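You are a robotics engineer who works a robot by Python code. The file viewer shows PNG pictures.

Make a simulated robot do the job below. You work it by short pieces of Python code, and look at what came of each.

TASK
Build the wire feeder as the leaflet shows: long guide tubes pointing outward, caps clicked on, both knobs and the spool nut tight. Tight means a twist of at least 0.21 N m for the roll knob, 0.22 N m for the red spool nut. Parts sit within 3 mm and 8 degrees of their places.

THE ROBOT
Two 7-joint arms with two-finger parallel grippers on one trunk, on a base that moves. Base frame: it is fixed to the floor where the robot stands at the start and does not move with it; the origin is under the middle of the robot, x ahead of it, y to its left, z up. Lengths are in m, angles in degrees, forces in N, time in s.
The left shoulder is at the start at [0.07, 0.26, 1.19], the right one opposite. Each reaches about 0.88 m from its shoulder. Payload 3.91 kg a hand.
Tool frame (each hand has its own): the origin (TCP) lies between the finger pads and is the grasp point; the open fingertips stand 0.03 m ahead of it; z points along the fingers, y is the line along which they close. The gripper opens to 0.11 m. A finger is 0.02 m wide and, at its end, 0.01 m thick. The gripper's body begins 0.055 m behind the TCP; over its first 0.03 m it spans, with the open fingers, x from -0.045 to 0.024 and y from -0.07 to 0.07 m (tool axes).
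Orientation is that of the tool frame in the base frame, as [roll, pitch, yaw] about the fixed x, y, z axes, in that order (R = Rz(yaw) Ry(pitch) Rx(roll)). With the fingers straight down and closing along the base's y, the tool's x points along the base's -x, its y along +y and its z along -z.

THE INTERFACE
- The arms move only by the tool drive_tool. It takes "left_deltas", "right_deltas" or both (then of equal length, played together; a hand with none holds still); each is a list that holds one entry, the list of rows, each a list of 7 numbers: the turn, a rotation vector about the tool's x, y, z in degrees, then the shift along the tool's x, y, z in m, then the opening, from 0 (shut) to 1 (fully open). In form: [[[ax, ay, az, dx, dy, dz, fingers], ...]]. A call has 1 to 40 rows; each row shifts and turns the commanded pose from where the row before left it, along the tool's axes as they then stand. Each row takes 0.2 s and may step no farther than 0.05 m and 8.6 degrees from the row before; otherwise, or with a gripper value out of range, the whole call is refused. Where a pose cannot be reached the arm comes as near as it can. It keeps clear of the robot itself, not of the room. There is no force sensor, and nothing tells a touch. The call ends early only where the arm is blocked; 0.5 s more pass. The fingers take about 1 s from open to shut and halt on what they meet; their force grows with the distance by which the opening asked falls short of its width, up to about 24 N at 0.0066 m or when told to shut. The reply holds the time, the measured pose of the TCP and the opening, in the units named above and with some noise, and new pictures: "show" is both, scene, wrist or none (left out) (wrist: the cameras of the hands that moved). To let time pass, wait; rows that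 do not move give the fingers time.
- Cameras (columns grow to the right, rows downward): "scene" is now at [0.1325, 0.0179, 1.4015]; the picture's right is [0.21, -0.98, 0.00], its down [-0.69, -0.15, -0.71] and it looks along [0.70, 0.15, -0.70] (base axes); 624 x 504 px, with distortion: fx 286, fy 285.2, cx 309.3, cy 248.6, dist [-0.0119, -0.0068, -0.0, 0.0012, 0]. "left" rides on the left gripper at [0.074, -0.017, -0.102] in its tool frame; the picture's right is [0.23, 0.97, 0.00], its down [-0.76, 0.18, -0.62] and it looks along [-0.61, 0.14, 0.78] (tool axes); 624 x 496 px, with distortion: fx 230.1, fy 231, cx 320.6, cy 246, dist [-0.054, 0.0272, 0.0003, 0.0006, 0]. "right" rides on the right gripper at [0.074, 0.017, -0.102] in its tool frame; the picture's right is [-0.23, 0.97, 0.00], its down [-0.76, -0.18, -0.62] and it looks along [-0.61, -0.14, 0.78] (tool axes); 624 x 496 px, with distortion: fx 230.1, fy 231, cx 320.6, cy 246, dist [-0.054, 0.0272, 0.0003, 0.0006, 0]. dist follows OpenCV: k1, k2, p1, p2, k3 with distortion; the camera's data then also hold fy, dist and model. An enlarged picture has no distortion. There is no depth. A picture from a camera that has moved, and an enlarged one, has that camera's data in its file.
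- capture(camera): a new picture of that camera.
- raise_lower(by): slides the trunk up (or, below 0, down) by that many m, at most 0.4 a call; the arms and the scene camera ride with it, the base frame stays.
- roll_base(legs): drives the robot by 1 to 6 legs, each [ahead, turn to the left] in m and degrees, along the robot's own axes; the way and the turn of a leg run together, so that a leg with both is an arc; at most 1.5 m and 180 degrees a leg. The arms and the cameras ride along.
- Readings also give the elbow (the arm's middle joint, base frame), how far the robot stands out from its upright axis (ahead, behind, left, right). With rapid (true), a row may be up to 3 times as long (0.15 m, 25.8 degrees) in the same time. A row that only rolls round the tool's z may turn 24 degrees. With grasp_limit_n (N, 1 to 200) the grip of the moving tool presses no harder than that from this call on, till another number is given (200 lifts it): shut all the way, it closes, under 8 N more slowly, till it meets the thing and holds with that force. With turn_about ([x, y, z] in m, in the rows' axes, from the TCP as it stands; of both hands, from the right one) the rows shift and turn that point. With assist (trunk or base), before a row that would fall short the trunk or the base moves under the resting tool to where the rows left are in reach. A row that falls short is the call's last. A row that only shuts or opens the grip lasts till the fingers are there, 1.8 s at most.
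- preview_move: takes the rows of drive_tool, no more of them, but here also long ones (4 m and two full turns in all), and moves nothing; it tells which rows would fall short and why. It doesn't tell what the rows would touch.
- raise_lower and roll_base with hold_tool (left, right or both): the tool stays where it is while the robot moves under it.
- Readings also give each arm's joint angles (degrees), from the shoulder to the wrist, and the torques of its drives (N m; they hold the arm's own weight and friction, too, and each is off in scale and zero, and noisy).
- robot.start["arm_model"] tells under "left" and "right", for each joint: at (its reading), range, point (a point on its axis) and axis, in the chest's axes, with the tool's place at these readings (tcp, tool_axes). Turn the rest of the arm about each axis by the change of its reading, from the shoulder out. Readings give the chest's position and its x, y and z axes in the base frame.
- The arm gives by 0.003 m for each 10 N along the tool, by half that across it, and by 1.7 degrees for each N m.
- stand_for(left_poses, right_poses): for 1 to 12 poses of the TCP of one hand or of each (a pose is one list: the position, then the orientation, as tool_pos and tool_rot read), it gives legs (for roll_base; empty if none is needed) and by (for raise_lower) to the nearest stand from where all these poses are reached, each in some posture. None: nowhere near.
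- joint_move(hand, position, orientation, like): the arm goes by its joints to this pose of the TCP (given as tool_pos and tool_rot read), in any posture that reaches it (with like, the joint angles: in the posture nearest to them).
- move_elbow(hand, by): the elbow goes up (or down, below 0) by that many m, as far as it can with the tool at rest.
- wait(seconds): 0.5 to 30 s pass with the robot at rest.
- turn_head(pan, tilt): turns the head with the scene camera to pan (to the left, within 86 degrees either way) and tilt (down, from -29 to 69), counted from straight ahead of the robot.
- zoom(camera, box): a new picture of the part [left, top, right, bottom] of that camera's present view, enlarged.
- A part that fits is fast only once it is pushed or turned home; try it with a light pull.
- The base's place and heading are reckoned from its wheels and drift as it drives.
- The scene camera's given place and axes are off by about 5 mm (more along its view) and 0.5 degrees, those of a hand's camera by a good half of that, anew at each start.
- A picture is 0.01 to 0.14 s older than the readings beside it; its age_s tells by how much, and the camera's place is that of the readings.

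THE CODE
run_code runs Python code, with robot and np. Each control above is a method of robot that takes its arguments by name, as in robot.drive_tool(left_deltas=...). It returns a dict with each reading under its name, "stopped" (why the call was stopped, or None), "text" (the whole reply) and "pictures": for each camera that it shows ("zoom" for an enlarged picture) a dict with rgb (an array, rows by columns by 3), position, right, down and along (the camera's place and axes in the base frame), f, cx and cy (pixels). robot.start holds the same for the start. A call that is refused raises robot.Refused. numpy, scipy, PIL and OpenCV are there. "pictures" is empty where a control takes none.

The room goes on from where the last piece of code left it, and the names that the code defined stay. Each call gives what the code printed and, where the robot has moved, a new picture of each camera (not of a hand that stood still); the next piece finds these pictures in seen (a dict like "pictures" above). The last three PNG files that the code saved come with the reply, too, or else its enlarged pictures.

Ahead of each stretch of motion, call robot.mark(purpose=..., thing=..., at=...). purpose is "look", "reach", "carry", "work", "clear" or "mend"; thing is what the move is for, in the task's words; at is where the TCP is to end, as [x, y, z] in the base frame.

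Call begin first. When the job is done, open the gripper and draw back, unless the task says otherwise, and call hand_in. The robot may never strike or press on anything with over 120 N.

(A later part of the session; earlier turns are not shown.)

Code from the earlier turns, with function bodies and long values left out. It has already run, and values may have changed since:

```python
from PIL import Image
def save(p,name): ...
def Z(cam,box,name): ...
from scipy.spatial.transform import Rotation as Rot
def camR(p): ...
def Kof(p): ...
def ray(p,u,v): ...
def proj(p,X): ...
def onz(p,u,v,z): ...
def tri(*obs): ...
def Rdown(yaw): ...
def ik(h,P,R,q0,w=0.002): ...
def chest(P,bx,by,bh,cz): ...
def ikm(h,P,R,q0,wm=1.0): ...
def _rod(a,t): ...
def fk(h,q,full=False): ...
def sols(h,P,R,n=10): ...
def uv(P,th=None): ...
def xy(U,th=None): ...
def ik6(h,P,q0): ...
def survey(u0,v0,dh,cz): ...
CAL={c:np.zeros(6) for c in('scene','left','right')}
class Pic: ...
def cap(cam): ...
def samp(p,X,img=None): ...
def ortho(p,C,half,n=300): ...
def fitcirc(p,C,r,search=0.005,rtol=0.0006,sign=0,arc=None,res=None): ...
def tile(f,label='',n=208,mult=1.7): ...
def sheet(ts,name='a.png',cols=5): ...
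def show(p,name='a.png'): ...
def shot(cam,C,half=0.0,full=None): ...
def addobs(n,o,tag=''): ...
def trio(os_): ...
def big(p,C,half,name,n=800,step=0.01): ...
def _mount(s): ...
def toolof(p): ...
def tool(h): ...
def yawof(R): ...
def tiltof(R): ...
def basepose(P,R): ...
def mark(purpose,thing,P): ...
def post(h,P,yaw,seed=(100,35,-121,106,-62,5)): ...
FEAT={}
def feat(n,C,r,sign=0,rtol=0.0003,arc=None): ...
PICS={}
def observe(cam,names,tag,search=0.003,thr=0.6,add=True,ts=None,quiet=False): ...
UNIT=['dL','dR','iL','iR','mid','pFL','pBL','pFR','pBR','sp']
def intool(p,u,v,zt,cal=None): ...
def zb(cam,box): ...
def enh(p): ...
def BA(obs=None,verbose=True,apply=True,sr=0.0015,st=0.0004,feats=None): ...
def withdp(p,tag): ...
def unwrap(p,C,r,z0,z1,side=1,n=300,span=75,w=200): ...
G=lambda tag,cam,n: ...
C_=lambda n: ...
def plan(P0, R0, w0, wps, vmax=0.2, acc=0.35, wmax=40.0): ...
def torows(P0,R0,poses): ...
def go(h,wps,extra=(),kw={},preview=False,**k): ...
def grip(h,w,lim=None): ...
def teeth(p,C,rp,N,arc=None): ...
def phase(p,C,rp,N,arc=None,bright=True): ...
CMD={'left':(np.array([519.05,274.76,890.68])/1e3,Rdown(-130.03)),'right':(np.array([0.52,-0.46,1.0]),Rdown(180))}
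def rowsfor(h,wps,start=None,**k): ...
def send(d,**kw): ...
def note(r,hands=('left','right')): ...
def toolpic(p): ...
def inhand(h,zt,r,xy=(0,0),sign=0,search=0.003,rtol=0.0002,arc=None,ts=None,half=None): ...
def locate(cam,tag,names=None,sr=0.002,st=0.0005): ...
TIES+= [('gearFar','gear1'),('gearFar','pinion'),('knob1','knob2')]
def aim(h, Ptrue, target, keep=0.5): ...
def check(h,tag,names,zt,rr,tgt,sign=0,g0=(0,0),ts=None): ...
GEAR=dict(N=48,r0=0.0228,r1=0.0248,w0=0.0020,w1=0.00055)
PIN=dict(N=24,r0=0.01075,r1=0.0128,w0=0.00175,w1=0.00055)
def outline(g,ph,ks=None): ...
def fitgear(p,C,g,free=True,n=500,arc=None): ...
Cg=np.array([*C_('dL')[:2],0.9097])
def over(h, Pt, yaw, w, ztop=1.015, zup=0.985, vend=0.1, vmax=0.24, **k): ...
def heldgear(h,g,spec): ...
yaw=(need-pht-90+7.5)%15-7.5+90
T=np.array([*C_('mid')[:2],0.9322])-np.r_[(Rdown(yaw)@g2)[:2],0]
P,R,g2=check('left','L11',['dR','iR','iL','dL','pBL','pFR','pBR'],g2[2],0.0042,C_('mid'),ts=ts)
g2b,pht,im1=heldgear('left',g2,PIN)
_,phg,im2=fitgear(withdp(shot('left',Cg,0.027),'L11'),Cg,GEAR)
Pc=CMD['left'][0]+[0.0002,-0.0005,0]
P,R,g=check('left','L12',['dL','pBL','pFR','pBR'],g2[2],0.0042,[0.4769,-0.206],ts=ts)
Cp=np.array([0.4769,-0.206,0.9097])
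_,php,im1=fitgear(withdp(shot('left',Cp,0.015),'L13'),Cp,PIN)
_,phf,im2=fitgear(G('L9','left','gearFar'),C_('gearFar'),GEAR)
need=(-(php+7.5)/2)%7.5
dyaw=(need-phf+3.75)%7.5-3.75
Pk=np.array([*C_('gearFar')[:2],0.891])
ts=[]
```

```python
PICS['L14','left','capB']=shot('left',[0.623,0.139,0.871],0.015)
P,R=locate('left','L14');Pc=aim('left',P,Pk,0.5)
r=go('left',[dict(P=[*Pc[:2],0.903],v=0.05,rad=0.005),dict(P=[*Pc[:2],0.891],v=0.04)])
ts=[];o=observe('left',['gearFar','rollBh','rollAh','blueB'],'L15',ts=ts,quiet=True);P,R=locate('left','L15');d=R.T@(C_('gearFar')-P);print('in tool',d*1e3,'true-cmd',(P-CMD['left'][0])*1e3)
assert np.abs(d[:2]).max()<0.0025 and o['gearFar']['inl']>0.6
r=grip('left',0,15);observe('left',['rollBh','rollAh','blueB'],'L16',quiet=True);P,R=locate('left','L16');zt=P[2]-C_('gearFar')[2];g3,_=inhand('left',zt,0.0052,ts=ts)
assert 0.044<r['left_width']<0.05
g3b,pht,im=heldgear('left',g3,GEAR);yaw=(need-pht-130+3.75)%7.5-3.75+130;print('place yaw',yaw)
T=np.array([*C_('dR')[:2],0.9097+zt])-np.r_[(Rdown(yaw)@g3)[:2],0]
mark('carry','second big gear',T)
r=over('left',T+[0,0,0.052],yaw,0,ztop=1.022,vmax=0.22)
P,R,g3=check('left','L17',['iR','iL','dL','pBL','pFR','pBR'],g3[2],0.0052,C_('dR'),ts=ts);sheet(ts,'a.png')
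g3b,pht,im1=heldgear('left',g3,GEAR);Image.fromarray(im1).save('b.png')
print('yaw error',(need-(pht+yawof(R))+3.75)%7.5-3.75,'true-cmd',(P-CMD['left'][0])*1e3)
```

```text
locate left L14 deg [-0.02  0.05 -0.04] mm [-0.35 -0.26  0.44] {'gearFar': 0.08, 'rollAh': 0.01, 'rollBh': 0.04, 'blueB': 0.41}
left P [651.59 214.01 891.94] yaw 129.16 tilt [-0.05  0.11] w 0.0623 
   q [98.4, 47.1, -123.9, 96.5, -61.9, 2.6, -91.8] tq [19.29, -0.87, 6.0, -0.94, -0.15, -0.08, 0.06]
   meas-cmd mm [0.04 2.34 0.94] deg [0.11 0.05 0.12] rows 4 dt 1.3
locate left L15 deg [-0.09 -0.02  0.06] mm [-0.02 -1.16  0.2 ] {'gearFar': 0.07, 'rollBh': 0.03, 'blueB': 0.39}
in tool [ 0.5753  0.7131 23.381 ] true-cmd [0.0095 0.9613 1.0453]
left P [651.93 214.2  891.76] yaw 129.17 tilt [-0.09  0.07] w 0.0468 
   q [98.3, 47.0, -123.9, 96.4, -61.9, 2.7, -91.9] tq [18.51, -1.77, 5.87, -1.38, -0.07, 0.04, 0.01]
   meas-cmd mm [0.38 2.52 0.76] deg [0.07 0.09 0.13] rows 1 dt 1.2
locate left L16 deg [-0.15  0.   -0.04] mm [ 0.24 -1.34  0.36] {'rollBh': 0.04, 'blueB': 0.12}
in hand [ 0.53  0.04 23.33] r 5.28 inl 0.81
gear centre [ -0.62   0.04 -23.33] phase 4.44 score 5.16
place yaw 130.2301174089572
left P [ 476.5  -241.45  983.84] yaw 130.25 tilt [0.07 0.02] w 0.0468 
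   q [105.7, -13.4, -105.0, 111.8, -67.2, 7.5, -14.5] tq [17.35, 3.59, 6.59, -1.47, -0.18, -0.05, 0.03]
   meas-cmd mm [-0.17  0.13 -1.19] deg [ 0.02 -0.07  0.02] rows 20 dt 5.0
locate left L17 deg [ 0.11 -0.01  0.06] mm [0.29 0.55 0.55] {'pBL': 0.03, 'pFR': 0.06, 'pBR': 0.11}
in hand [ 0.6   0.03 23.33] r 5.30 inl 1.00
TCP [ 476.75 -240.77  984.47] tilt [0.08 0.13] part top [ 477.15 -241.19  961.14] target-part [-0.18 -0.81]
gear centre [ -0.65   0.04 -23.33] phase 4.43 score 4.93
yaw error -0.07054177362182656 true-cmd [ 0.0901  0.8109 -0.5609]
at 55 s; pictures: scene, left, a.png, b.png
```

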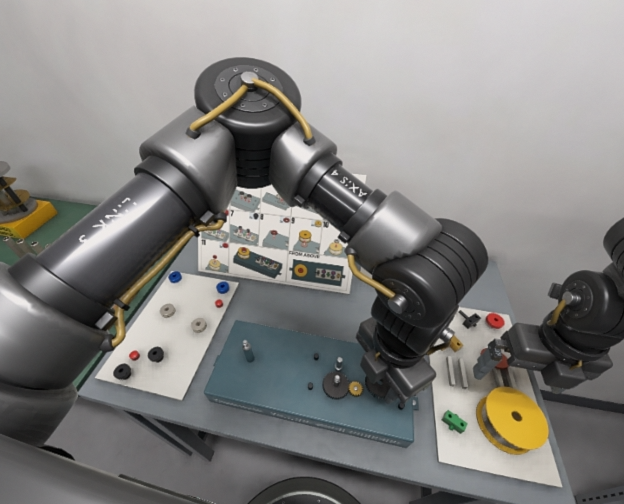

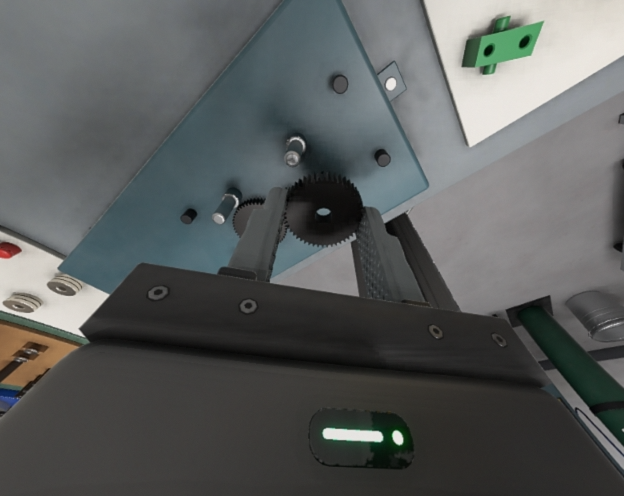

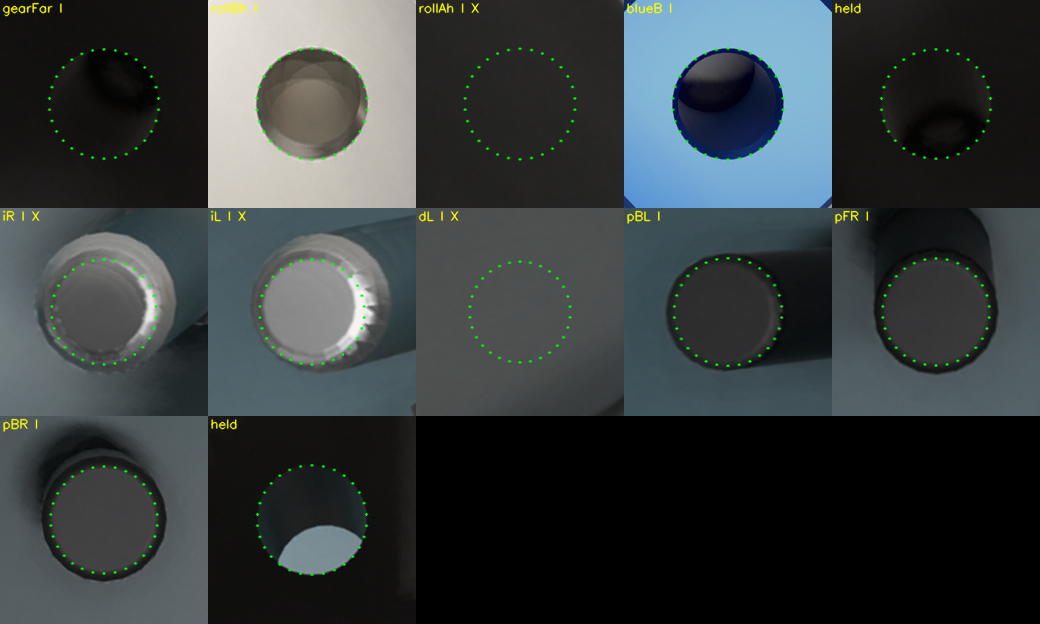

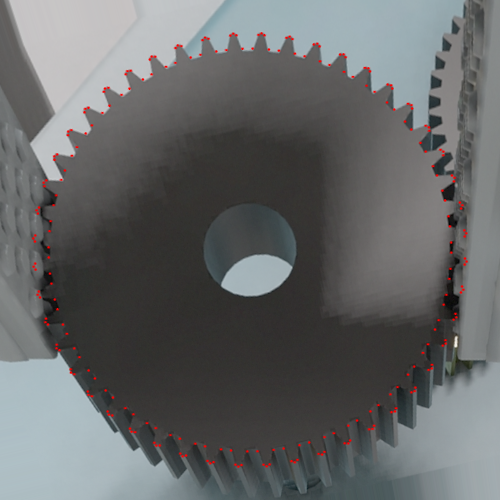

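```python
Pc=CMD['left'][0]+[-0.0001,-0.0005,0]
r=go('left',[dict(P=[*Pc[:2],0.979],rad=0.001,v=0.03),dict(P=[*Pc[:2],0.958],v=0.03,rad=0.001),dict(P=[*Pc[:2],0.9332],v=0.035)])
ts=[];P,R,g=check('left','L18',['pBL','pFR','pBR'],g3[2],0.0052,C_('dR'),ts=ts)
Cg2=np.array([*C_('dR')[:2],0.9097])
Image.fromarray(np.hstack([enh(shot('left',Cg2,0.04)),enh(shot('right',Cg2,0.05))])).save('b.png')
```

```text
left P [ 478.02 -242.91  934.19] yaw 130.28 tilt [0.09 0.11] w 0.0468 
   q [99.7, -15.1, -110.3, 108.9, -65.6, 1.7, -16.5] tq [17.08, 1.85, 6.33, -1.09, -0.06, -0.1, 0.06]
   meas-cmd mm [ 1.46 -0.83  0.99] deg [ 0.11 -0.09  0.05] rows 9 dt 2.1
locate left L18 deg [ 0.12  0.09 -0.03] mm [-1.02  1.12 -0.27] {'pFR': 0.04, 'pBR': 0.1}
in hand [ 0.55  0.04 23.33] r 5.31 inl 0.40
TCP [ 476.87 -241.55  934.1 ] tilt [0.01 0.23] part top [ 477.2  -241.91  910.76] target-part [-0.22 -0.1 ]
at 57 s; pictures: scene, left, b.png
```

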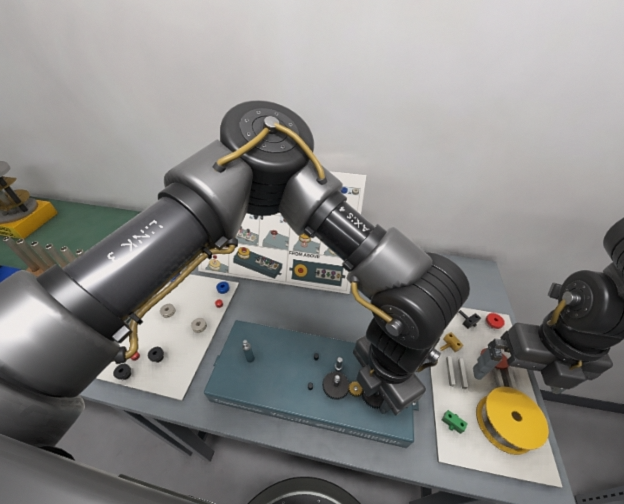

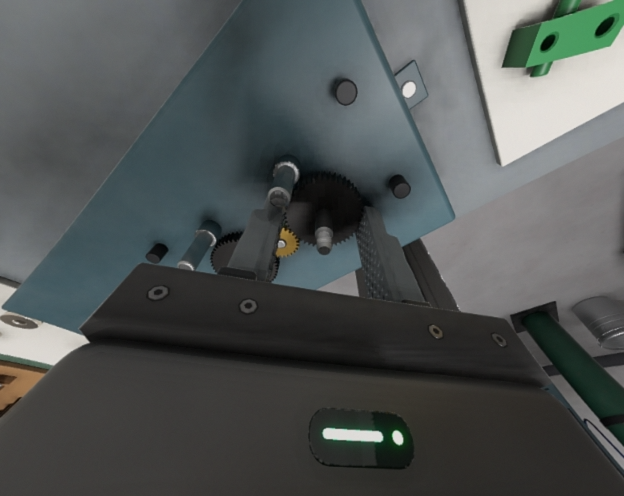

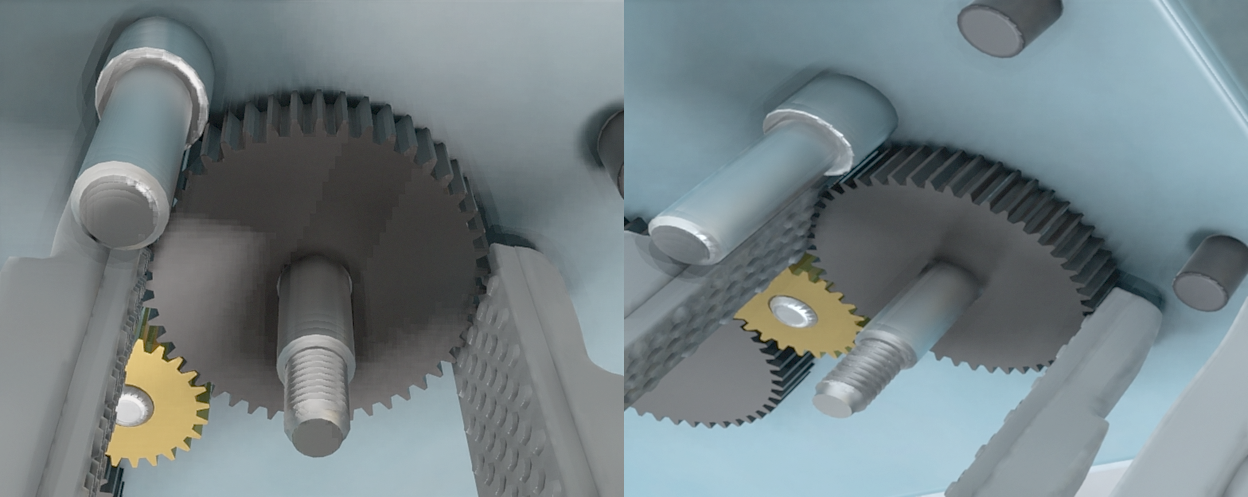

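```python
mark('clear','second big gear',[0.50,0.08,1.02])
r=grip('left',0.057)
fS=cap('scene');pp=shot('scene',[0.81,-0.284,0.877],0.1,fS);show(pp,'a.png');big(pp,[0.81,-0.284,0.875],0.105,'b.png',n=900)
```

```text
left P [ 477.91 -242.41  934.09] yaw 130.27 tilt [0.09 0.11] w 0.0568 
   q [99.6, -15.0, -110.3, 109.0, -65.6, 1.7, -16.5] tq [16.42, 1.61, 6.04, -1.12, -0.12, -0.03, 0.03]
   meas-cmd mm [ 1.34 -0.34  0.89] deg [ 0.11 -0.09  0.04] rows 1 dt 1.1
at 58 s; pictures: scene, left, a.png, b.png
```

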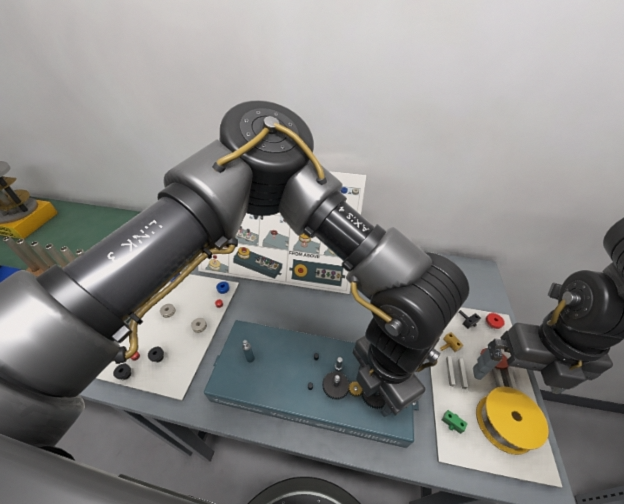

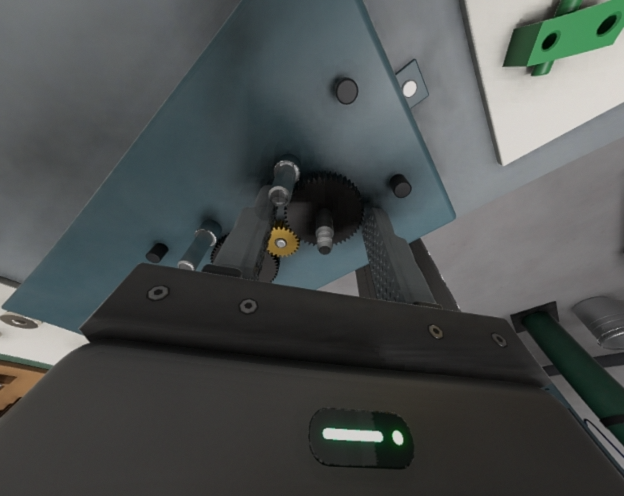

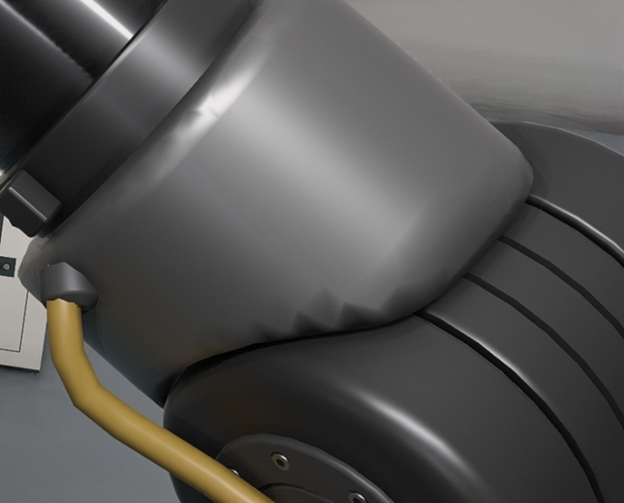

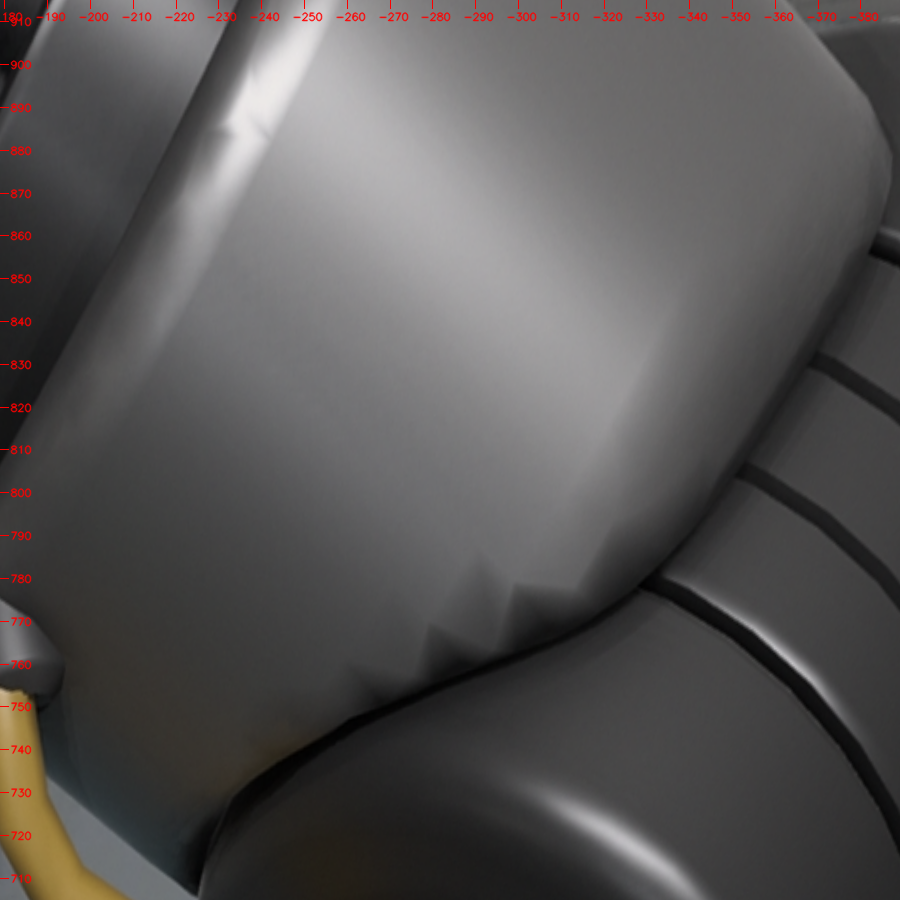

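```python
observe('right',['pBR','pFR','pBL','dR'],'R0',search=0.002,quiet=True);locate('right','R0')
for n,C,hf in(('green',[0.468,-0.39,0.877],0.03),('brass',[0.635,-0.41,0.877],0.035),('disc',[0.612,-0.495,0.865],0.04),('spool',[0.487,-0.488,0.90],0.07)):
    PICS['R0','right',n]=shot('right',C,hf);PICS['R0','scene',n]=shot('scene',C,hf)
observe('left',['pBR','pFR'],'L19',search=0.002,quiet=True);locate('left','L19');PICS['L19','left','green']=shot('left',[0.468,-0.39,0.877],0.03)
P0=CMD['left'][0]
rl=rowsfor('left',[dict(P=[*P0[:2],1.02],rad=0.035,v=0.16),dict(P=[0.50,0.08,1.02],yaw=180)],vmax=0.24)
rr=[[0,0,0,0,0,0,1.0]]*4+rowsfor('right',[dict(P=[0.76,-0.31,1.0],yaw=100,rad=0.05,w=0.10),dict(P=[0.808,-0.284,0.955],yaw=90,w=0.096)],vmax=0.22)
print(len(rl),len(rr));n=max(len(rl),len(rr))
print(robot.preview_move(left_deltas=[rl+[[0]*6+[rl[-1][6]]]*(n-len(rl))],right_deltas=[rr+[[0]*6+[rr[-1][6]]]*(n-len(rr))])['text'])
```

```text
locate right R0 deg [-0.05 -0.02 -0.  ] mm [ 0.07 -0.12 -0.14] {'pBR': 0.01}
locate left L19 deg [ 0.12  0.08 -0.02] mm [-1.05  1.11 -0.31] {'pBR': 0.11, 'pFR': 0.04}
13 20
every row is in reach
at 58 s; pictures: scene, 542_zoom.png, 543_zoom.png, 546_zoom.png
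```

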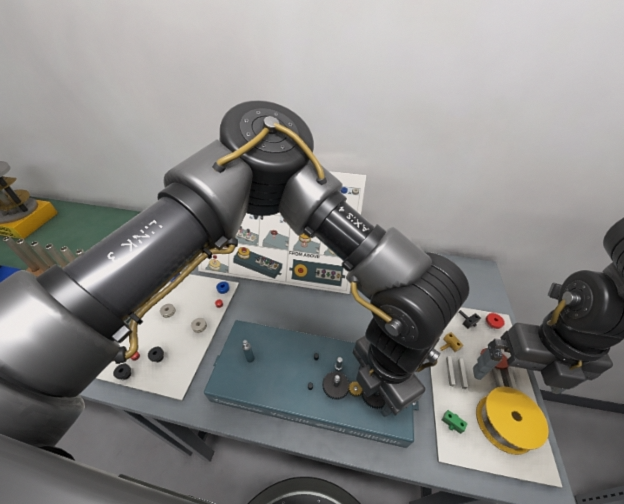

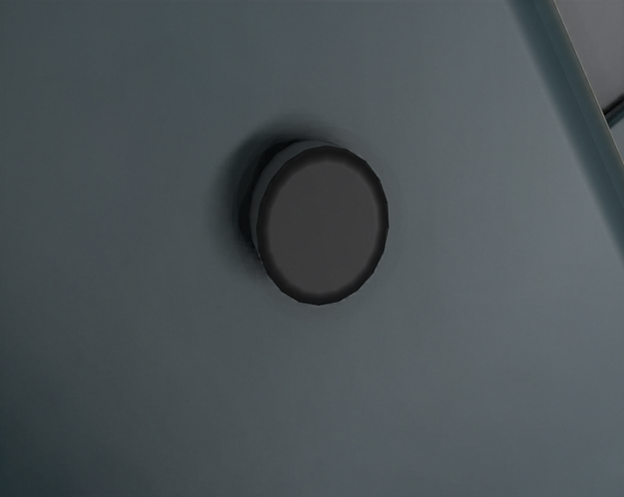

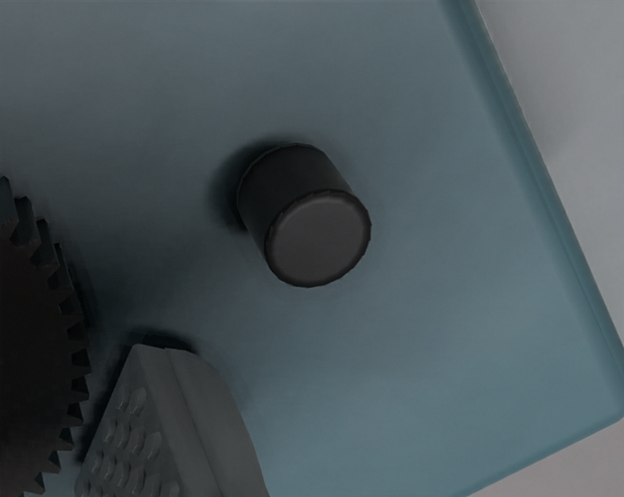

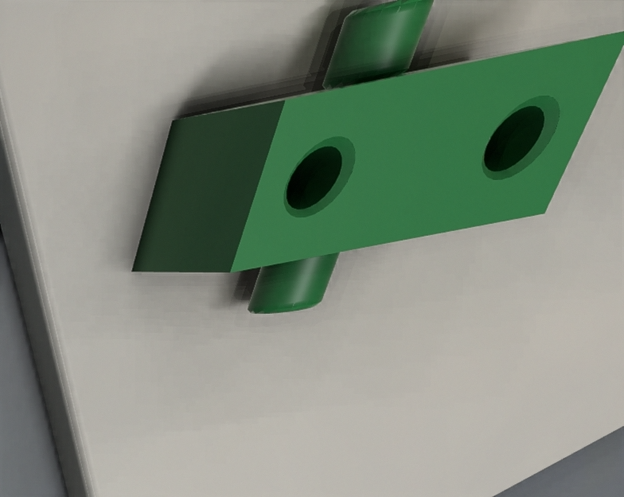

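```python
mark('reach','plate',[0.808,-0.284,0.955])
r=send({'left':rl,'right':rr})
fR=cap('right');pa=shot('right',[0.81,-0.284,0.875],0.1,fR);big(pa,[0.81,-0.284,0.875],0.105,'a.png',n=900)
pb=shot('scene',[0.81,-0.284,0.877],0.1);show(pb,'b.png');show(shot('left',[0.49,-0.206,0.91],0.09),'c.png')
```

```text
left P [ 500.53   80.13 1020.05] yaw 179.94 tilt [ 0.08 -0.16] w 0.0568 
   q [114.9, 40.2, -115.4, 143.2, -69.7, 4.4, 10.0] tq [14.77, -2.07, 4.62, -1.43, -0.11, -0.05, 0.02]
right P [ 809.8  -284.58  954.13] yaw 90.00 tilt [ 0.21 -0.26] w 0.097 
   q [95.2, -7.7, -129.0, 36.0, -68.6, 34.4, 47.9] tq [23.84, 1.05, 1.18, -4.43, -0.03, 0.43, -0.3]
   meas-cmd mm [0.53 0.13 0.05] deg [-0.16 -0.08 -0.06] rows 20 dt 4.5
   meas-cmd mm [ 1.8  -0.58 -0.87] deg [-0.26 -0.21 -0.  ] rows 20 dt 4.5
at 63 s; pictures: scene, right, left, a.png, b.png, c.png
```

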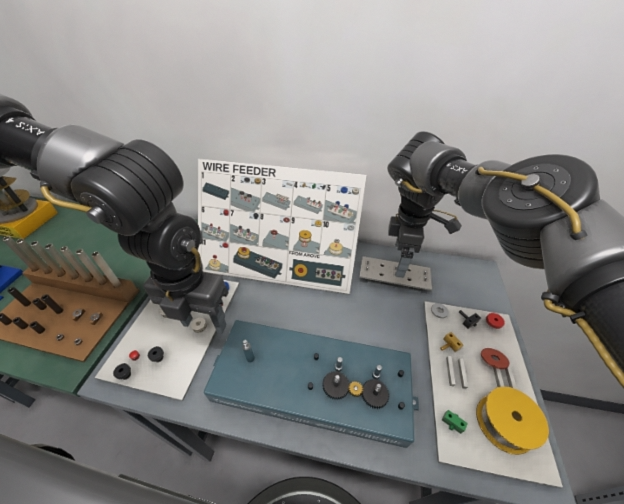

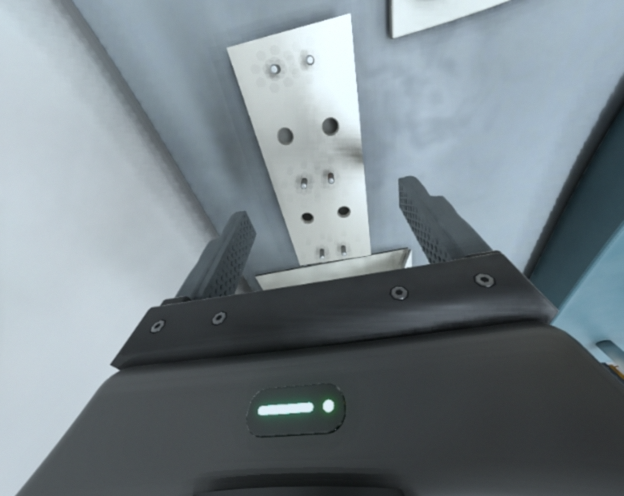

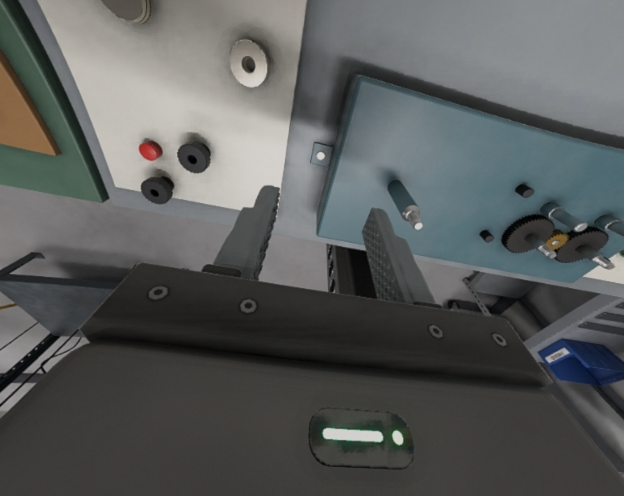

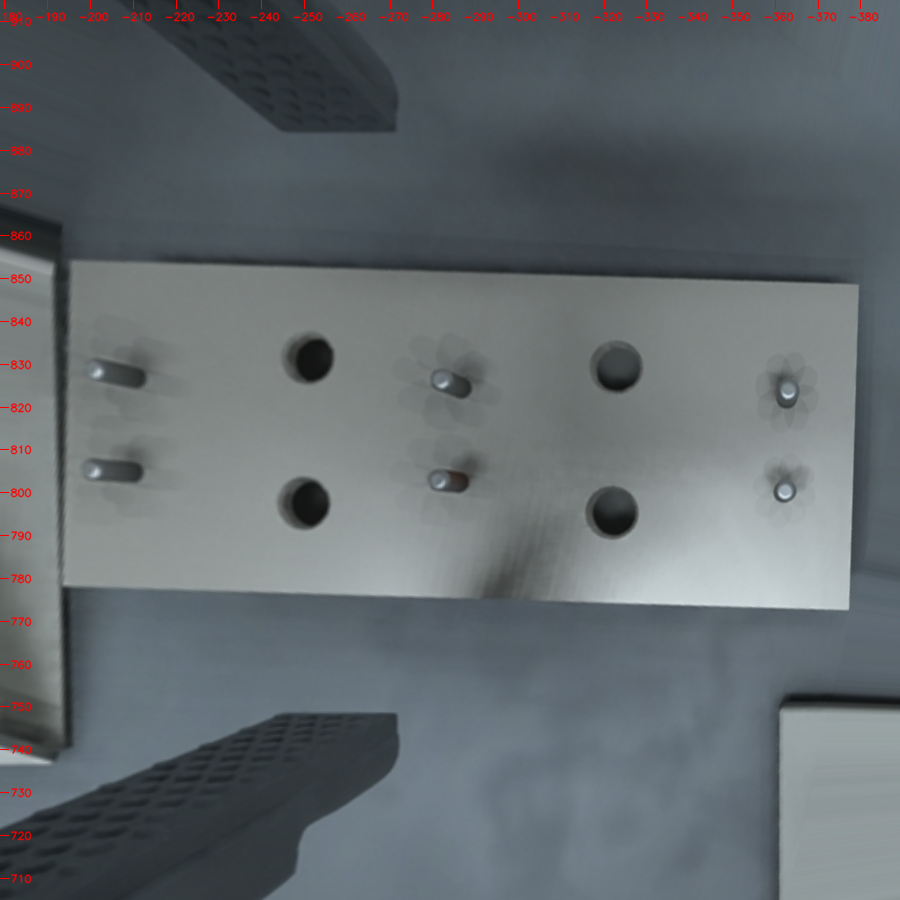

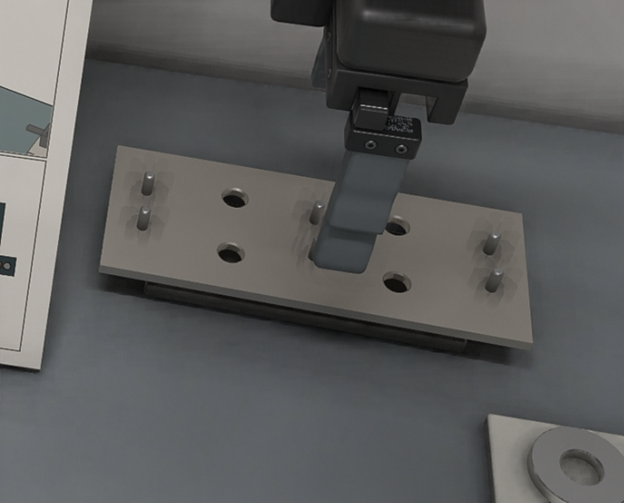

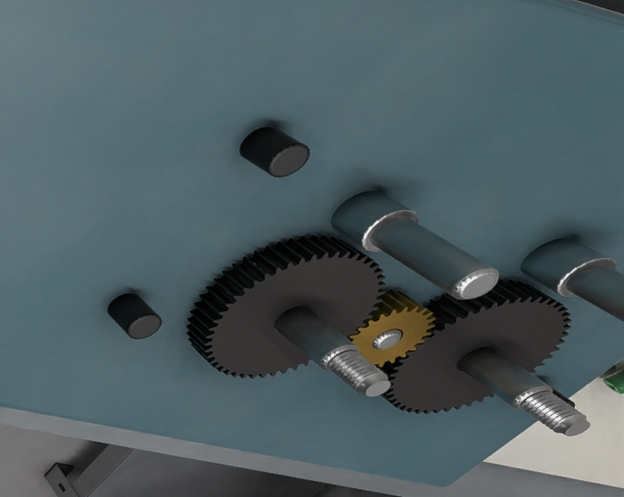

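```python
observe('left',['sp','pBL','pFL','dL','dR','knob1','knob2','rollBh'],'L20',search=0.002);observe('scene',['dL','dR','pFL','pBL','pFR','pBR','sp'],'S2',search=0.002,quiet=True)
for n,C in(('hFL',[0.7975,-0.250]),('hBL',[0.8315,-0.251]),('hFR',[0.7955,-0.322]),('hBR',[0.8295,-0.323])): feat(n,[*C,0.875],0.0061,0,0.0002)
TIES+=[('hFL','hBL'),('hFL','hFR'),('hFL','hBR'),('rollA','blueA')]
HOLES=['hFL','hBL','hFR','hBR']
ts=[];a=observe('right',HOLES,'R1',search=0.002,ts=ts);b=observe('scene',['hFL','hBL','hFR'],'S2',search=0.002,ts=ts);sheet(ts,'a.png')
for n in b: print(n,*trio([a[n],b[n]]))
print('rail foot',pb.onz(146,293,0.8555),pb.onz(466,349,0.8555),'plate corners',pb.onz(100,267,0.875),pb.onz(532,342,0.875))
print([np.linalg.norm(a[i]['C']-a[j]['C'])*1e3 for i,j in(('hFL','hFR'),('hBL','hBR'),('hFL','hBL'),('hFR','hBR'))])
```

```text
sp left [493.71   1.8  970.45] d [-0.6 -2.5] r 3.02 inl 1.00 
pBL left [ 523.46 -125.75  911.71] d [ 0.66 -1.63] r 4.51 inl 0.74 
pFL left [ 465.37 -125.79  911.71] d [ 0.6  -1.66] r 4.49 inl 0.74 
dL left [ 477.47 -171.8   943.53] d [ 0.54 -1.76] r 3.01 inl 0.92 
dR left [ 477.66 -243.26  943.55] d [ 0.69 -1.25] r 2.45 inl 0.60 X
knob1 left [471.1  208.31 884.4 ] d [ 0.6  -0.69] r 4.31 inl 0.96 
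knob2 left [423.37 254.15 884.4 ] d [ 0.47 -0.65] r 4.27 inl 0.99 
rollBh left [559.91 158.36 872.73] d [ 0.78 -0.52] r 5.96 inl 1.00 
hFL right [ 797.45 -249.81  875.  ] d [-0.05  0.19] r 6.23 inl 0.78 
hBL right [ 831.57 -250.62  875.  ] d [0.07 0.38] r 6.10 inl 0.49 X
hFR right [ 795.27 -321.75  875.  ] d [-0.23  0.25] r 6.25 inl 1.00 
hBR right [ 829.26 -322.75  875.  ] d [-0.24  0.25] r 6.26 inl 1.00 
hFL scene [ 795.86 -249.66  875.  ] d [-1.64  0.34] r 5.31 inl 0.64 X
hBL scene [ 829.86 -250.66  875.  ] d [-1.64  0.34] r 5.28 inl 0.65 X
hFR scene [ 794.52 -321.8   875.  ] d [-0.98  0.2 ] r 6.13 inl 0.71 
hFL [ 0.7972 -0.2496  0.8739] [0.4131 0.4131]
hBL [ 0.8314 -0.2505  0.874 ] [0.5334 0.5334]
hFR [ 0.7952 -0.3218  0.8744] [0.1924 0.1924]
rail foot [ 0.7816 -0.2161  0.8555] [ 0.779  -0.3556  0.8555] plate corners [ 0.7757 -0.1934  0.875 ] [ 0.7722 -0.3771  0.875 ]
[np.float64(71.97703342993454), np.float64(72.17448443811816), np.float64(34.12980719404169), np.float64(34.009851604609594)]
at 63 s; pictures: a.png
```

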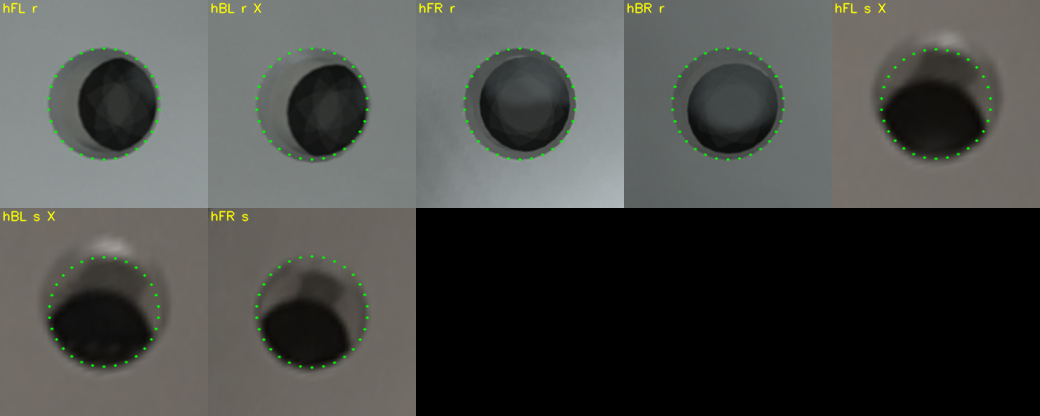

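```python
for n in HOLES: FEAT[n].update(C=np.r_[a[n]['C'][:2],0.8748],r=0.00622,rtol=0.0001)
Pk=np.array([0.8134,-0.28625,0.8948])
mark('reach','plate',Pk)
r=go('right',[dict(P=[0.8118,-0.2858,0.92],yaw=88.24,w=0.09,v=0.08,rad=0.01),dict(P=[0.8118,-0.2858,0.895],v=0.05)])
def heldplate(h,zt,ts=None,xy0=(0,0),search=0.003):
    out=[];mod=[]
    for sx in(1,-1):
        for sy in(1,-1):
            try: g,o=inhand(h,zt,0.00622,(xy0[0]+sx*0.036,xy0[1]+sy*0.017),search=search,rtol=0.0001,ts=ts)
            except Exception as ex: continue
            if o['inl']>0.45 and abs(o['r']-0.00622)<0.0002: out.append(g[:2]);mod.append([sx*0.036,sy*0.017])
    out=np.array(out);mod=np.array(mod);om,mm=out.mean(0),mod.mean(0);z=((out-om)@[1,1j]*np.conj((mod-mm)@[1,1j])).sum()/(np.abs((mod-mm)@[1,1j])**2).sum()
    c=om@[1,1j]-z/abs(z)*(mm@[1,1j]);print('plate in hand',np.round([c.real*1e3,c.imag*1e3],2),'angle %.2f scale %.4f n %d'%(np.degrees(np.angle(z)),abs(z),len(out)));return np.array([c.real,c.imag,zt]),np.degrees(np.angle(z))
ts=[];P,R=tool('right');gp,ap=heldplate('right',P[2]-0.8748,ts);sheet(ts,'a.png')
```

```text
right P [ 810.99 -284.99  894.  ] yaw 88.41 tilt [-0.15 -0.2 ] w 0.0901 
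   q [88.6, -10.6, -136.6, 28.9, -62.0, 38.4, 51.0] tq [24.03, 0.36, 0.12, -5.01, -0.08, 0.36, -0.23]
   meas-cmd mm [-0.81  0.81 -1.  ] deg [-0.2   0.15  0.17] rows 6 dt 1.5
in hand [36.8  16.42 19.2 ] r 6.26 inl 0.85
in hand [ 36.87 -17.6   19.2 ] r 6.28 inl 0.89
in hand [-35.43  16.24  19.2 ] r 6.23 inl 0.75
in hand [-35.43 -17.84  19.2 ] r 6.25 inl 0.65
plate in hand [ 0.7  -0.69] angle 0.15 scale 1.0033 n 4
at 64 s; pictures: scene, right, a.png
```

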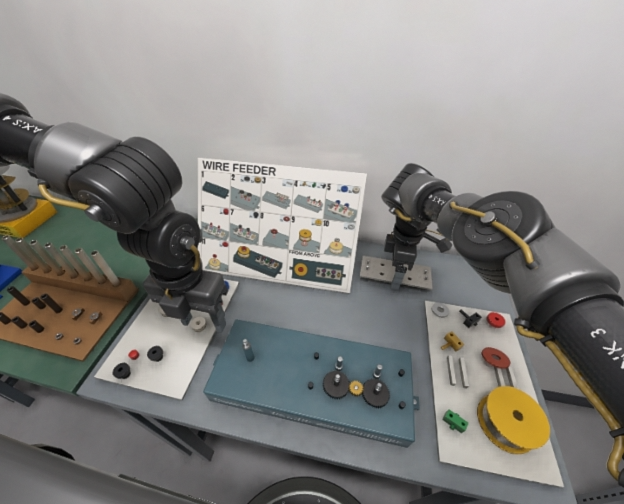

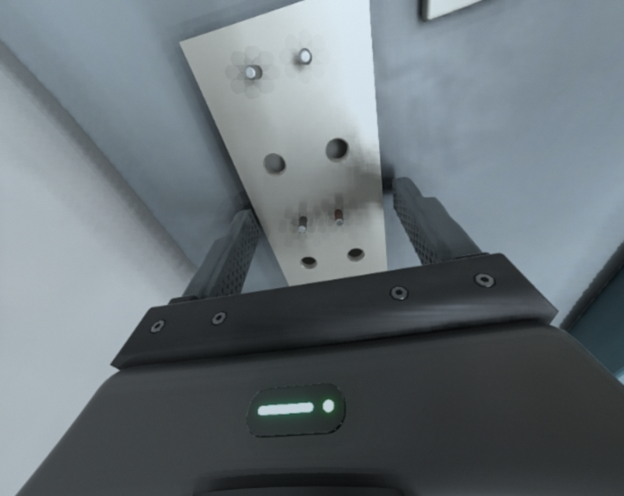

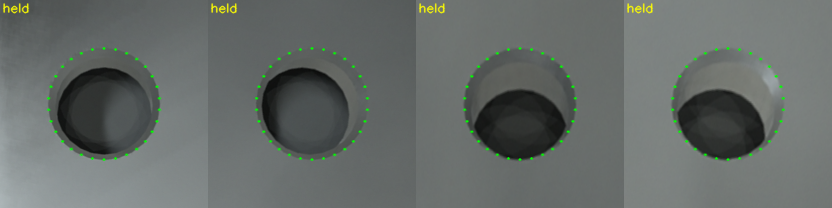

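```python
r=grip('right',0,200)
gp,ap=heldplate('right',0.0188)
assert 0.071<r['right_width']<0.078
PC=np.array([0.4939,-0.206]);T=np.r_[PC-(Rdown(90)@gp)[:2],0.9157+0.0188]
mark('carry','plate',T)
P0=CMD['right'][0]
r=go('right',[dict(P=[*P0[:2],0.965],rad=0.04,v=0.12),dict(P=[0.66,-0.28,0.995],rad=0.06),dict(P=[*T[:2],0.995],yaw=90.03+ap,rad=0.03),dict(P=[*T[:2],0.976],v=0.07)],vmax=0.18)
ts=[];gp,ap=heldplate('right',0.0188,ts);observe('right',['dL','dR','iL','iR','pFR','pBR','pFL','pBL','sp'],'R2',ts=ts);sheet(ts,'a.png');show(shot('left',[0.49,-0.206,0.94],0.09),'c.png')
```

```text
right P [ 810.98 -284.94  895.43] yaw 88.05 tilt [-0.11 -0.1 ] w 0.0758 
   q [88.6, -10.6, -136.3, 28.9, -62.2, 38.2, 51.1] tq [24.06, 0.71, 0.54, -4.47, -0.02, 0.38, -0.29]
   meas-cmd mm [-0.82  0.86  0.43] deg [-0.1   0.11 -0.19] rows 1 dt 1.0
in hand [37.24 16.73 18.8 ] r 6.21 inl 0.90
in hand [ 37.04 -17.05  18.8 ] r 6.22 inl 0.88
in hand [-34.37  17.06  18.8 ] r 6.19 inl 0.76
in hand [-34.65 -16.74  18.8 ] r 6.18 inl 0.67
plate in hand [1.32 0.  ] angle -0.28 scale 0.9949 n 4
right P [ 493.8  -203.74  976.6 ] yaw 89.56 tilt [0.   0.08] w 0.0758 
   q [102.7, 0.1, -105.7, 123.5, -69.9, 2.0, 121.9] tq [16.11, 2.5, 5.15, -1.34, -0.08, 0.35, -0.27]
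   meas-cmd mm [-0.1   0.94  0.6 ] deg [ 0.08 -0.   -0.18] rows 16 dt 3.7
in hand [37.23 16.73 18.8 ] r 6.19 inl 1.00
in hand [ 37.05 -17.    18.8 ] r 6.21 inl 0.89
in hand [-34.34  17.06  18.8 ] r 6.18 inl 0.78
in hand [-34.58 -16.71  18.8 ] r 6.19 inl 0.64
plate in hand [1.34 0.02] angle -0.27 scale 0.9942 n 4
dL right [ 476.57 -167.17  943.53] d [-0.36  2.87] r 3.11 inl 0.28 X
dR right [ 477.9  -242.12  943.55] d [ 0.92 -0.12] r 3.01 inl 0.50 X
iL right [ 513.03 -169.47  940.75] d [2.45 0.59] r 3.66 inl 0.29 X
iR right [ 513.05 -241.59  940.74] d [2.31 0.22] r 3.46 inl 0.31 X
pFR right [ 465.99 -290.65  911.71] d [ 1.12 -2.71] r 4.31 inl 0.31 X
pBR right [ 520.13 -284.81  911.69] d [-2.8   3.12] r 4.48 inl 0.17 X
pFL right [ 466.41 -124.66  911.71] d [ 1.64 -0.53] r 4.27 inl 0.32 X
pBL right [ 520.09 -122.85  911.71] d [-2.72  1.26] r 3.93 inl 0.35 X
sp right [496.54   1.9  970.45] d [ 2.24 -2.4 ] r 3.38 inl 0.44 X
at 69 s; pictures: scene, right, a.png, c.png
```

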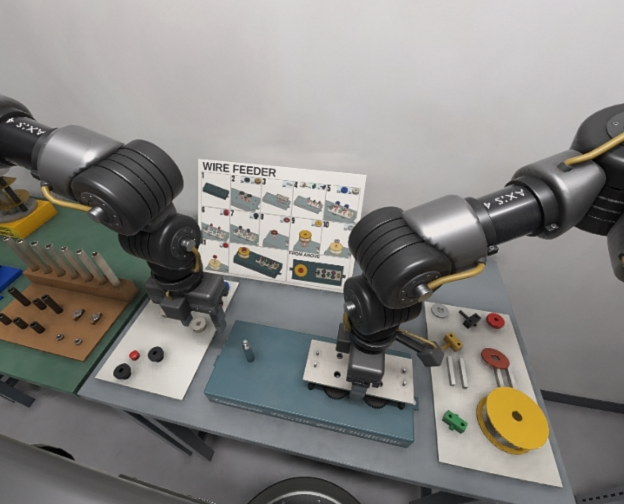

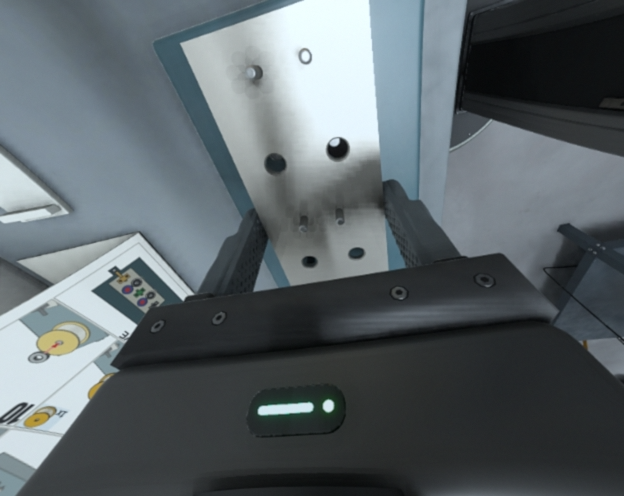

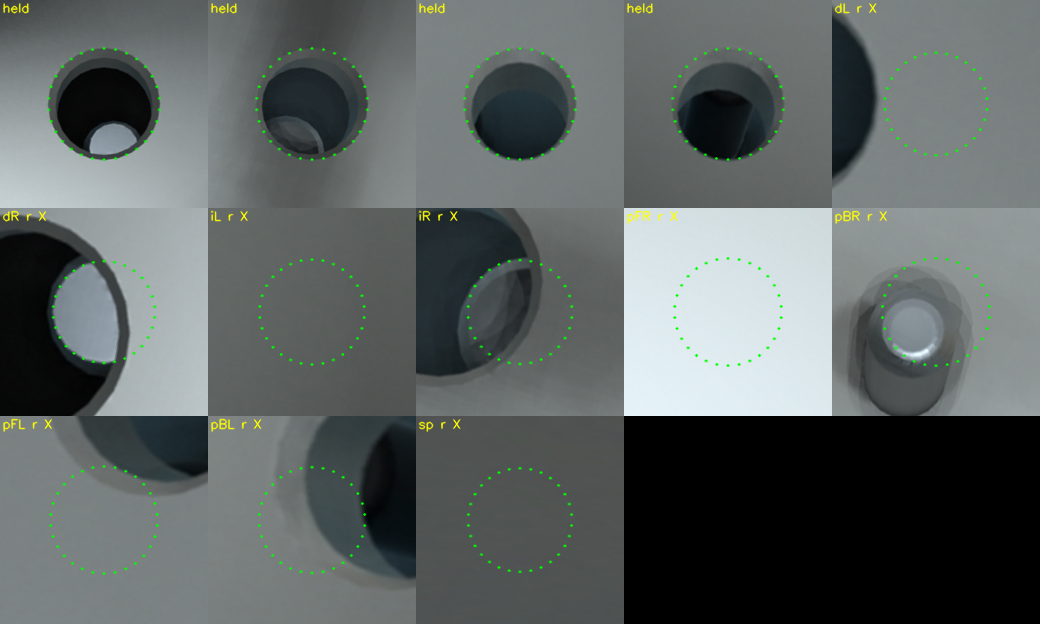

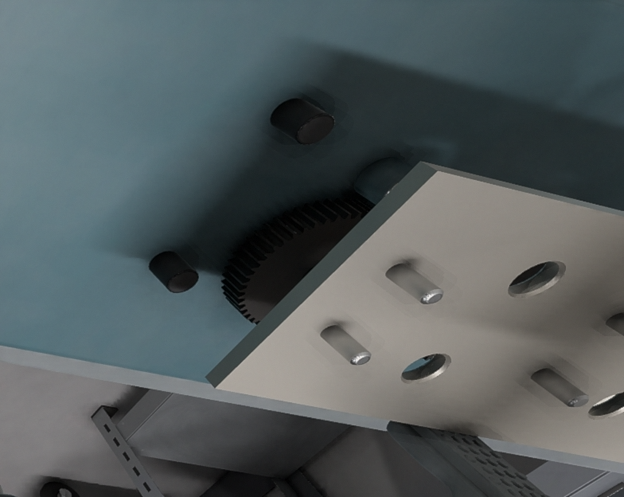

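```python
gp,ap=heldplate('right',0.0195,xy0=(0.001,0));P,R=tool('right')
FEAT['sp']['C'][:]=[0.4932,0.0030,0.9715]
observe('scene',['sp','knob1','knob2'],'S3',search=0.002);observe('left',['sp','pBL','pFL','knob1','knob2','rollBh'],'L21',search=0.003,quiet=True)
e=BA(verbose=False);print({k:np.round(np.r_[np.degrees(v[:3]),v[3:]*1e3],2) for k,v in CAL.items()})
for n in UNIT+['rollA','rollB','blueA','blueB','knob1','knob2','hFR']: print(n,np.round(C_(n)*1e3,2))
P,R=tool('right');ts=[]
Rp=R@Rot.from_euler('z',ap,degrees=True).as_matrix()
for n,sx,sy,sh in(('FL',-1,1,'dL'),('BL',-1,-1,'iL'),('FR',1,1,'dR'),('BR',1,-1,'iR')):
    H=P+R@gp+Rp@[sx*0.036,sy*0.017,0];print(n,'by right',np.round(H*1e3,2),'shaft',np.round(C_(sh)*1e3,2))
    if sx<0:
        oo=[fitcirc(withdp(shot(c,H),t),H,0.00622,search=0.002,rtol=0.0001) for c,t in(('left','L21'),('scene','S3'))];ts+=[tile(o) for o in oo]
        print('   ',[(np.round(o['C']*1e3,2),round(o['inl'],2)) for o in oo],*trio(oo))
sheet(ts,'a.png')
```

```text
in hand [37.03 16.75 19.5 ] r 6.23 inl 1.00
in hand [ 36.84 -17.18  19.5 ] r 6.25 inl 0.90
in hand [-34.98  17.04  19.5 ] r 6.22 inl 0.78
in hand [-35.19 -16.9   19.5 ] r 6.21 inl 0.64
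plate in hand [ 0.92 -0.07] angle -0.24 scale 1.0000 n 4
sp scene [493.88   3.95 971.5 ] d [0.68 0.95] r 3.01 inl 1.00 
knob1 scene [469.96 208.6  884.4 ] d [-0.54 -0.4 ] r 4.31 inl 1.00 
knob2 scene [422.37 254.36 884.4 ] d [-0.53 -0.44] r 4.28 inl 1.00 
{'scene': array([ 0.15, -0.11, -0.41,  1.92,  0.17,  2.  ]), 'left': array([ 0.02,  0.04, -0.07, -1.78, -0.84,  3.63]), 'right': array([ 0.03,  0.2 , -0.24, -1.04,  1.73,  0.25])}
dL [ 477.43 -170.61  943.66]
dR [ 477.58 -242.58  943.67]
iL [ 511.09 -170.58  940.72]
iR [ 511.44 -242.44  940.7 ]
mid [ 477.25 -206.65  910.41]
pFL [ 465.21 -124.7   911.87]
pBL [ 523.24 -124.62  911.87]
pFR [ 465.57 -288.53  911.9 ]
pBR [ 523.6  -288.46  911.88]
sp [494.05   3.38 971.83]
rollA [579.82 252.38 872.34]
rollB [559.29 159.02 872.28]
blueA [679.64 290.56 872.33]
blueB [674.11 150.02 872.33]
knob1 [470.2  209.13 883.6 ]
knob2 [422.35 255.02 883.6 ]
hFR [ 795.36 -321.79  874.84]
FL by right [ 476.99 -168.58  957.14] shaft [ 477.43 -170.61  943.66]
    [(array([ 476.94, -167.7 ,  957.14]), np.float64(0.67)), (array([ 476.39, -168.85,  957.14]), np.float64(0.71))] [ 0.4766 -0.1688  0.9565] [0.0616 0.0616]
BL by right [ 510.99 -168.7   957.15] shaft [ 511.09 -170.58  940.72]
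    [(array([ 510.64, -168.01,  957.15]), np.float64(0.82)), (array([ 510.56, -168.96,  957.15]), np.float64(0.85))] [ 0.5106 -0.1689  0.9567] [0.1671 0.1671]
FR by right [ 476.75 -240.58  957.05] shaft [ 477.58 -242.58  943.67]
BR by right [ 510.75 -240.7   957.05] shaft [ 511.44 -242.44  940.7 ]
at 69 s; pictures: a.png
```

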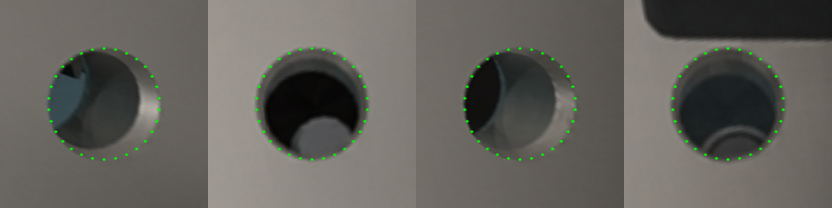

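```python
Pc=CMD['right'][0]+[0.0008,-0.0015,0];yw=yawof(CMD['right'][1])+0.3
r=go('right',[dict(P=[*Pc[:2],0.971],yaw=yw,rad=0.001,v=0.03),dict(P=[*Pc[:2],0.9625],v=0.025)])
ts=[];gp,ap=heldplate('right',0.0195,ts,xy0=(0.001,0));o=observe('right',['dL','dR'],'R3',ts=ts,search=0.002);P,R=locate('right','R3')
Rp=R@Rot.from_euler('z',ap,degrees=True).as_matrix()
for n,sx,sy,sh in(('FL',-1,1,'dL'),('BL',-1,-1,'iL'),('FR',1,1,'dR'),('BR',1,-1,'iR')): print(n,np.round((C_(sh)-(P+R@gp+Rp@[sx*0.036,sy*0.017,0]))*1e3,2))
sheet(ts,'a.png');show(shot('right',[0.494,-0.206,0.94],0.06),'b.png')
```

```text
right P [ 495.3  -205.87  961.97] yaw 89.95 tilt [-0.06  0.22] w 0.0758 
   q [101.0, 0.0, -107.0, 122.6, -69.7, 0.2, 120.5] tq [16.87, 1.81, 5.58, -0.77, -0.21, 0.41, -0.2]
   meas-cmd mm [ 0.6   0.32 -0.53] deg [ 0.22  0.06 -0.1 ] rows 3 dt 1.1
in hand [37.2  16.64 19.5 ] r 6.23 inl 1.00
in hand [ 36.98 -17.3   19.5 ] r 6.25 inl 0.89
in hand [-34.92  17.02  19.5 ] r 6.23 inl 0.88
in hand [-35.1  -16.94  19.5 ] r 6.26 inl 0.75
plate in hand [ 1.04 -0.15] angle -0.30 scale 1.0008 n 4
dL right [ 478.4  -171.64  943.66] d [ 0.97 -1.03] r 2.99 inl 0.99 
dR right [ 478.41 -243.39  943.67] d [ 0.83 -0.82] r 2.97 inl 0.88 
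locate right R3 deg [0.07 0.07 0.08] mm [-0.64  0.57  0.2 ] {'dL': 0.04, 'dR': 0.02}
FL [ 0.09 -0.43  0.7 ]
BL [-0.24 -0.58 -2.16]
FR [-0.16 -0.39  1.08]
BR [-0.3  -0.45 -1.81]
at 70 s; pictures: scene, right, a.png, b.png
```

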